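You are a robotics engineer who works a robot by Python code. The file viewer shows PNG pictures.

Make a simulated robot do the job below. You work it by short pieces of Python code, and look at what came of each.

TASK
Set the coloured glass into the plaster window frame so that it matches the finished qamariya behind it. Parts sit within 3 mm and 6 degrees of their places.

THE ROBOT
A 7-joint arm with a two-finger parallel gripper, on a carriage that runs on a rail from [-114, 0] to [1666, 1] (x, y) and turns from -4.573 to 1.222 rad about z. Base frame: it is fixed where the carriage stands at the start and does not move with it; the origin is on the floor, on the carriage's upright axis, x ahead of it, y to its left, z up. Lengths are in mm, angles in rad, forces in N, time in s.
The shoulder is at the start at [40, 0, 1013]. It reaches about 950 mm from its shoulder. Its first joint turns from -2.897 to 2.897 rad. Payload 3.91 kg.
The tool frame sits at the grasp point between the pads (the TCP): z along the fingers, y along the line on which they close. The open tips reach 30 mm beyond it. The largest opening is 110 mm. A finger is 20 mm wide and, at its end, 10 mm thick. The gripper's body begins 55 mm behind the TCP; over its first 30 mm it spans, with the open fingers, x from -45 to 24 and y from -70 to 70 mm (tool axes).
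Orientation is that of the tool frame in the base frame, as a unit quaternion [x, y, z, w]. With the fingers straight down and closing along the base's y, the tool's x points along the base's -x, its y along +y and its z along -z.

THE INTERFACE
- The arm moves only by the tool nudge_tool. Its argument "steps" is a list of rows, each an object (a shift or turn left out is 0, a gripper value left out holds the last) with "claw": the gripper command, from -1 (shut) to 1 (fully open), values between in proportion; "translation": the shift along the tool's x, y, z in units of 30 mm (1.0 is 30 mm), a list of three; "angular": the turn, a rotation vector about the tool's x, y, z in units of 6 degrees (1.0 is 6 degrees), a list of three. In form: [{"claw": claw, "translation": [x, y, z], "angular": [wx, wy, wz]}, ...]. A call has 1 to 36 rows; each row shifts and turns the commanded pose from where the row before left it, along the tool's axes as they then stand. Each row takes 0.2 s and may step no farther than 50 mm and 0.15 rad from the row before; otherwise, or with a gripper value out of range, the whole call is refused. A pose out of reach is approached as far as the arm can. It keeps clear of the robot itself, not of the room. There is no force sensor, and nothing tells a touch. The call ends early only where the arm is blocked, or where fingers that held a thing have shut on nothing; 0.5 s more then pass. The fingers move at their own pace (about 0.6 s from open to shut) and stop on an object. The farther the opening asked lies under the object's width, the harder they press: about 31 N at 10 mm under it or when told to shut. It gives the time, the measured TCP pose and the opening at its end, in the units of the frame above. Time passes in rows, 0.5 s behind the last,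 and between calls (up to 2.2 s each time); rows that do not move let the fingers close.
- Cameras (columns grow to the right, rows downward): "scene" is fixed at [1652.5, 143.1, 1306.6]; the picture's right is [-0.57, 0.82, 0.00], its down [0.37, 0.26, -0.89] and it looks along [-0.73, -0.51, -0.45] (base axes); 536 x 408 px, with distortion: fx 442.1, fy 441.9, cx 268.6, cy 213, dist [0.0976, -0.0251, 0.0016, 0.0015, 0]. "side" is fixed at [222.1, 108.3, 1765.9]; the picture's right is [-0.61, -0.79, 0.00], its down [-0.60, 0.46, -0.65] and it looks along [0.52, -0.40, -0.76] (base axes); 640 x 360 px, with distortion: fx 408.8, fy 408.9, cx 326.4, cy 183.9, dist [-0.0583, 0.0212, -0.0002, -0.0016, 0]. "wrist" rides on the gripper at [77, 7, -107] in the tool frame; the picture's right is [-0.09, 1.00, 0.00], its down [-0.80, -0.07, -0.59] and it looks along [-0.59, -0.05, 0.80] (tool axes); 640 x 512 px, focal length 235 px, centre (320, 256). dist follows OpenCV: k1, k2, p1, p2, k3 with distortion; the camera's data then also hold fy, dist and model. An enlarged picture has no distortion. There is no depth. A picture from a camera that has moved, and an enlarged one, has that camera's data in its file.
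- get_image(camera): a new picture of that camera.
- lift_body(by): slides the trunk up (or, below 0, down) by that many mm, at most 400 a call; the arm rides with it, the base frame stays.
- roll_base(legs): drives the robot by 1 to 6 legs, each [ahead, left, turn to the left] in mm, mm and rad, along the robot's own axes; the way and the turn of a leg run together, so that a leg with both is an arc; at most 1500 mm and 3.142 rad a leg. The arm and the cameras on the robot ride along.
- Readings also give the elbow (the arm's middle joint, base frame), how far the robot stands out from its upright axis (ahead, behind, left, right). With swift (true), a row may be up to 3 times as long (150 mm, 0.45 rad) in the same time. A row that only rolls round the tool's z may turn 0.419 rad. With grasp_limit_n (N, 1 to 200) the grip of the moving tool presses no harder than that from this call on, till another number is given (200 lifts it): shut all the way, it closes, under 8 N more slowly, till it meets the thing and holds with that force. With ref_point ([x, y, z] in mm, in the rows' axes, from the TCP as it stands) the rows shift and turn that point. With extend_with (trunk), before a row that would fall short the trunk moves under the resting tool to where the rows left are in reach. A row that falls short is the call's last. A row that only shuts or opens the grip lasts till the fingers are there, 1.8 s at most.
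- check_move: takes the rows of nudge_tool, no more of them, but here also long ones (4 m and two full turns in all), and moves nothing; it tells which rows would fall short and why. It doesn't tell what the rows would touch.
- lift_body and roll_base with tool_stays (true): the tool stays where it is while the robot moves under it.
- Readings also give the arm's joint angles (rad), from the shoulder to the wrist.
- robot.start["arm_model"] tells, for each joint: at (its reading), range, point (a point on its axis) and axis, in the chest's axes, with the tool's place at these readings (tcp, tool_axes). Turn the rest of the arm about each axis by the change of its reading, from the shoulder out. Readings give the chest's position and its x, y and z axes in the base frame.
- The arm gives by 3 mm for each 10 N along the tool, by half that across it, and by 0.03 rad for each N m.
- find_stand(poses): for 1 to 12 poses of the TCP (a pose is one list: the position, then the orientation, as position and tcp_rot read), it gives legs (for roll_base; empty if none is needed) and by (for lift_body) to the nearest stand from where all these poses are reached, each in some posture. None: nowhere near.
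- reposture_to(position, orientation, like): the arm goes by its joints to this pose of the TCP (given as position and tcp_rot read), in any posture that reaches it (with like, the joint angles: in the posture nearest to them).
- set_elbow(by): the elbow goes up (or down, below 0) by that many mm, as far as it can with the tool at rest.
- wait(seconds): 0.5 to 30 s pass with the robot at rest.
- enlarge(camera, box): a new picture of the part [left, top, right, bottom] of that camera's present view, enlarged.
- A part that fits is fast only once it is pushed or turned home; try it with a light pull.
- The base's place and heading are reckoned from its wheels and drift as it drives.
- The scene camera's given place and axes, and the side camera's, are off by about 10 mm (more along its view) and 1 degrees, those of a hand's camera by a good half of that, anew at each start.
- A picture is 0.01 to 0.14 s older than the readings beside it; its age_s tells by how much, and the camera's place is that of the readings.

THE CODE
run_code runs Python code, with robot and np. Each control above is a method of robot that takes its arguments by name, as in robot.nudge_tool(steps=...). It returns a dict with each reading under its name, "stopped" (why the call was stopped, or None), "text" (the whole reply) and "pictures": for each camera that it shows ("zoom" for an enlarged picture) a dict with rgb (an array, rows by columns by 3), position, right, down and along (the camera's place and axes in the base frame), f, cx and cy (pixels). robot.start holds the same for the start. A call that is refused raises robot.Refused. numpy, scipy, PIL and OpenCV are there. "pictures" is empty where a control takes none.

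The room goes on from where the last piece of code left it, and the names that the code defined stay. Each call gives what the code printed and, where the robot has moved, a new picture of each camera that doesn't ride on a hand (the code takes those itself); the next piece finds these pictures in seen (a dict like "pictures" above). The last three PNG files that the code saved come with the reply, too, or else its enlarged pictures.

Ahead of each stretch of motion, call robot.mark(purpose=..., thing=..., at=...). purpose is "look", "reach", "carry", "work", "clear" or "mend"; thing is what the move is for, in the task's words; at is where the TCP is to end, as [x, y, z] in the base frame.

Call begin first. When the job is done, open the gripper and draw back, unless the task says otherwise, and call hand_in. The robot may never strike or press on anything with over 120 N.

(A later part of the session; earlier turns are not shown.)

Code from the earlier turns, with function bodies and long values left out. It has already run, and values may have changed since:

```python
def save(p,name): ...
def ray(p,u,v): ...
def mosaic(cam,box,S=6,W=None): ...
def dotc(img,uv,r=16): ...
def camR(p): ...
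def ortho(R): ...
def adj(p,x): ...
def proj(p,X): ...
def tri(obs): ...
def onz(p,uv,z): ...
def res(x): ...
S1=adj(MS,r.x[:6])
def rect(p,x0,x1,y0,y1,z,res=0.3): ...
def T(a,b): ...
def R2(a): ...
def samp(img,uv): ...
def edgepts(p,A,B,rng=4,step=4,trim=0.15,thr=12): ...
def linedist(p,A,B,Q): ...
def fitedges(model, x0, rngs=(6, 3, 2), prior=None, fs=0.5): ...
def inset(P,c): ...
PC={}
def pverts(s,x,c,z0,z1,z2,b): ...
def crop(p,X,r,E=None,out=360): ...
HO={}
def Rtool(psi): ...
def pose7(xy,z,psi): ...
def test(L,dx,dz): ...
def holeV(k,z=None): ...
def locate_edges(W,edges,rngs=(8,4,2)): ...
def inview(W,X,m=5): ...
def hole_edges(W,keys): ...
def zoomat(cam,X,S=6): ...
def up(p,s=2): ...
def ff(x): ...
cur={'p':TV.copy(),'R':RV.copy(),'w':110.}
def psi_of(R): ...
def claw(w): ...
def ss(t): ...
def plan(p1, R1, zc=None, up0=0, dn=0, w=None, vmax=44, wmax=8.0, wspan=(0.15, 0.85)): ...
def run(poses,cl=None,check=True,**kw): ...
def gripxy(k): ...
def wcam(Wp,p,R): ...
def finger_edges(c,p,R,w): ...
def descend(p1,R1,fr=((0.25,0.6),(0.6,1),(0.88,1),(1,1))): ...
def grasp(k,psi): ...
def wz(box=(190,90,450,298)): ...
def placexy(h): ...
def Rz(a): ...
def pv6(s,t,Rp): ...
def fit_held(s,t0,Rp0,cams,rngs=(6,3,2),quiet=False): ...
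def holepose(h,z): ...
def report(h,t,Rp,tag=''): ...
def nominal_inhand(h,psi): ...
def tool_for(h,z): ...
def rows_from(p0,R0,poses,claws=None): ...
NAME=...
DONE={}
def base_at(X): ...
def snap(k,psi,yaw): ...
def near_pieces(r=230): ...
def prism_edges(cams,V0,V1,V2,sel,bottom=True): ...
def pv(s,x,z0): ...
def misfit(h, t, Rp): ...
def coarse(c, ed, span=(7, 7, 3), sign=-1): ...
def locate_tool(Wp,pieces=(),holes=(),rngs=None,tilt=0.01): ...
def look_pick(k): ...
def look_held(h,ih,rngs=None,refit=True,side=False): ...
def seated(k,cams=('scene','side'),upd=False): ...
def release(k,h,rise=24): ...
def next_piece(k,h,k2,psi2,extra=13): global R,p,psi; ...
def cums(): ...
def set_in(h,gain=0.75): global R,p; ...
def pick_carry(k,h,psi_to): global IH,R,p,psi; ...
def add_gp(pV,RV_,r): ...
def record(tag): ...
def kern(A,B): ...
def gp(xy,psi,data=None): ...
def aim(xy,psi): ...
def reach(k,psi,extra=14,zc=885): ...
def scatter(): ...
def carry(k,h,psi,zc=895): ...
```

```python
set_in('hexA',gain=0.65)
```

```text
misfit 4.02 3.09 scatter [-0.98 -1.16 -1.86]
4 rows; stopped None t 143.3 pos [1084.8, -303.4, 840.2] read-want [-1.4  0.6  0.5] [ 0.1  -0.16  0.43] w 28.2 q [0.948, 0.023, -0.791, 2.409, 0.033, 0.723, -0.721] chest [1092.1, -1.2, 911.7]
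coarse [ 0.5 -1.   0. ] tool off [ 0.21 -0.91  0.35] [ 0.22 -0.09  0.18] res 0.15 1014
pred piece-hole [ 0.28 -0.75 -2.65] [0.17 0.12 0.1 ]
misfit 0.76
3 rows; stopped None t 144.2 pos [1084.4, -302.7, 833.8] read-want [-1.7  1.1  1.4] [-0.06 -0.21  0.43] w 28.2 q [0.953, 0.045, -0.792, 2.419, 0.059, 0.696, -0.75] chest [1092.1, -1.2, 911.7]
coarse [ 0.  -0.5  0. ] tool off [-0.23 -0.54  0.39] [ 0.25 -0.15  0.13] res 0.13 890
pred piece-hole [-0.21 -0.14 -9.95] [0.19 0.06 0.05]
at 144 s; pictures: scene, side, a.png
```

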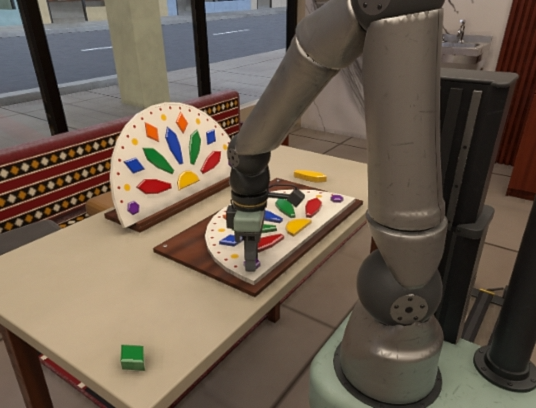

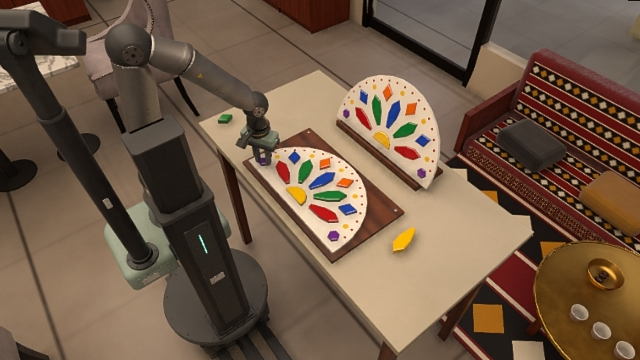

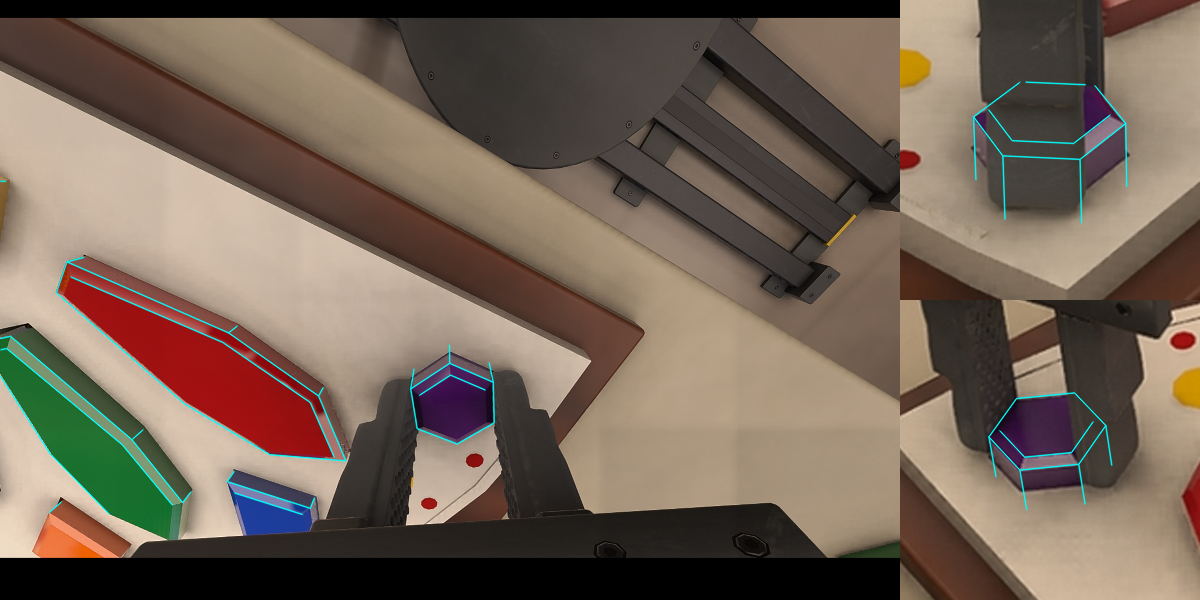

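```python
p0,R0=cur['p'].copy(),cur['R'].copy()
robot.mark(purpose='clear',thing=NAME['purple1'],at=base_at(p0+[40,0,160]))
offs=[(0,0,0),(0,0,4),(0,0,16),(0,0,40),(6,0,76),(18,0,112),(31,0,141),(38,0,156),(40,0,160)]
run([(p0+np.array(o),R0) for o in offs],[claw(38),None,None,None,claw(65),claw(90),1,None,None])
DONE['purple1']='hexA';PC['purple1']['x']=HO['hexA']['x'].copy();PC['purple1']['z']=801.8
for k in DONE: seated(k)
# depth of the empty openings, from the first mosaics
def model(x,sel):
    E=[]
    for k in HO:
        V=holeV(k,x[0])
        for i in range(len(V)):
            A,B=V[i],V[(i+1)%len(V)];d=(B-A)/np.linalg.norm(B-A);n=np.array([-d[1],d[0],0]);e=S1['position']-A
            if n@e/np.linalg.norm(e)>0.45:E.append((S1,A,B))
    return E,None
print('floor of openings',fitedges(model,[802],(5,3,2)))
for k in ('yellowP','greenD'):
    zs=[zoomat(c,np.r_[PC[k]['x'][:2],800]) for c in ('scene','side')]
    x,e,n=fitedges(lambda x,sel:prism_edges(zs,*pv(PC[k]['s'],x,790),sel),PC[k]['x'],(4,2));print(k,'moved',x-PC[k]['x'])
save(mosaic('side',[230,65,450,270],S=5),'a.png');save(mosaic('scene',[100,90,370,305],S=4),'b.png')
```

```text
9 rows; stopped None t 146.6 pos [1122.8, -301.5, 992.6] read-want [-3.3  2.3  0.2] [-0.43 -0.39  0.53] w 110.2 q [0.89, -0.286, -0.585, 2.166, -0.162, 1.216, -0.36] chest [1092.0, -1.2, 911.7]
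seated sun [0.91 0.5 ] -0.03 z 801.56 0.14 280
seated blueP [-0.53  0.56] 0.24 z 801.58 0.11 349
seated orange2 [0.3  1.24] 0.07 z 801.65 0.07 224
seated green2 [0.7  0.41] 0.13 z 801.72 0.08 344
seated purple2 [-0.61 -0.37] -0.04 z 801.69 0.07 195
seated blue2 [-0.   -0.56] -0.26 z 801.86 0.06 216
seated red1 [-0.03 -0.67] -0.11 z 801.7 0.1 288
seated blue1 [-0.34  0.63] 0.02 z 801.61 0.1 249
seated red2 [-0.11  0.52] -0.09 z 801.66 0.1 332
seated green1 [ 0.54 -0.75] -0.07 z 801.54 0.12 370
seated orange1 [ 0.15 -0.83] -0.57 z 801.77 0.08 205
seated purple1 [-0.11 -0.12] -0.05 z 801.67 0.08 215
floor of openings (array([801.995]), np.float64(0.08219101464163203), 236)
yellowP moved [ 0.058 -0.019 -0.001]
greenD moved [-0.016 -0.04  -0.   ]
at 147 s; pictures: scene, side, a.png, b.png
```

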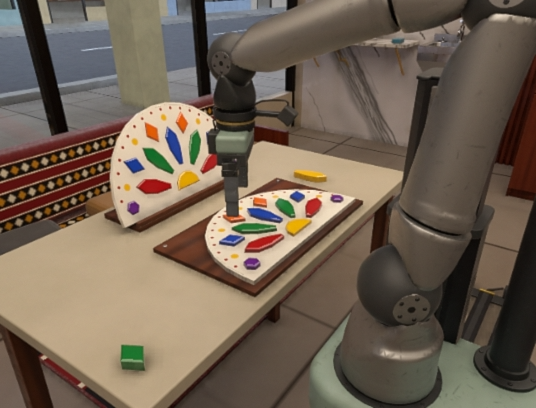

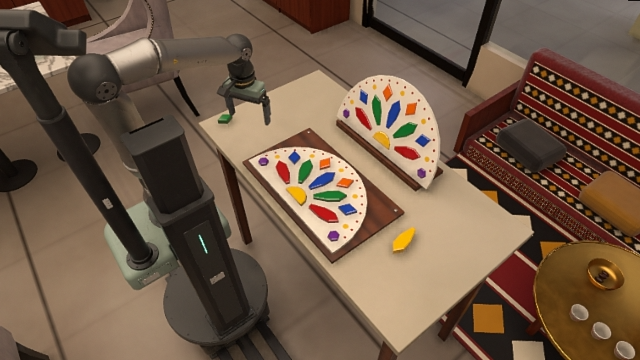

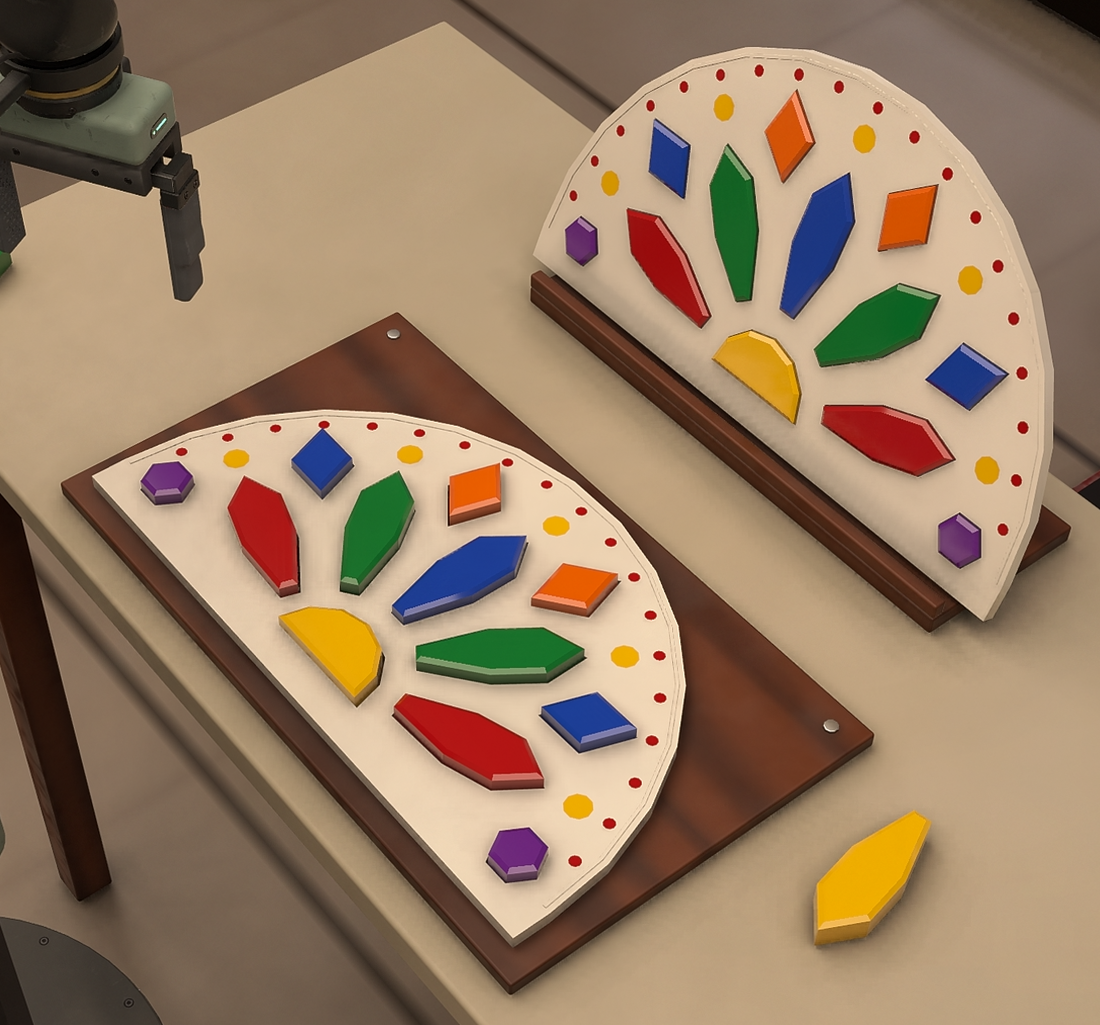

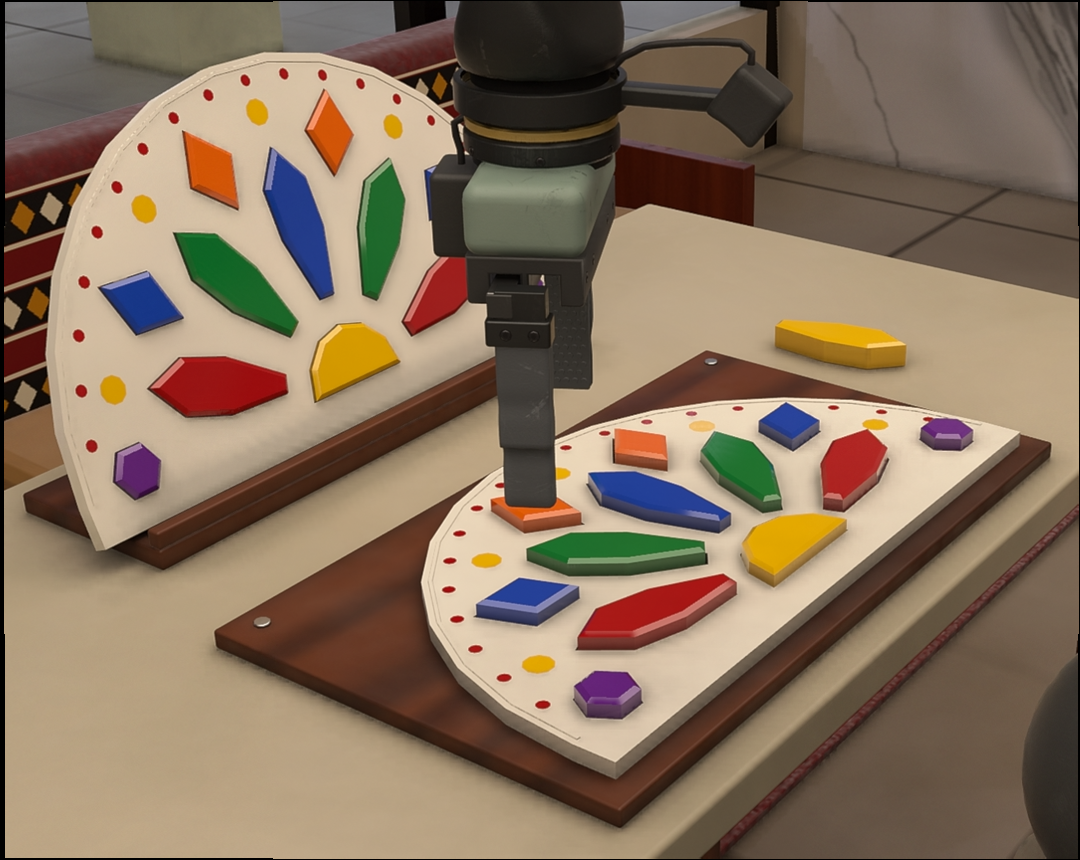

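Request:
hand_in()

```text
Handed in.
```

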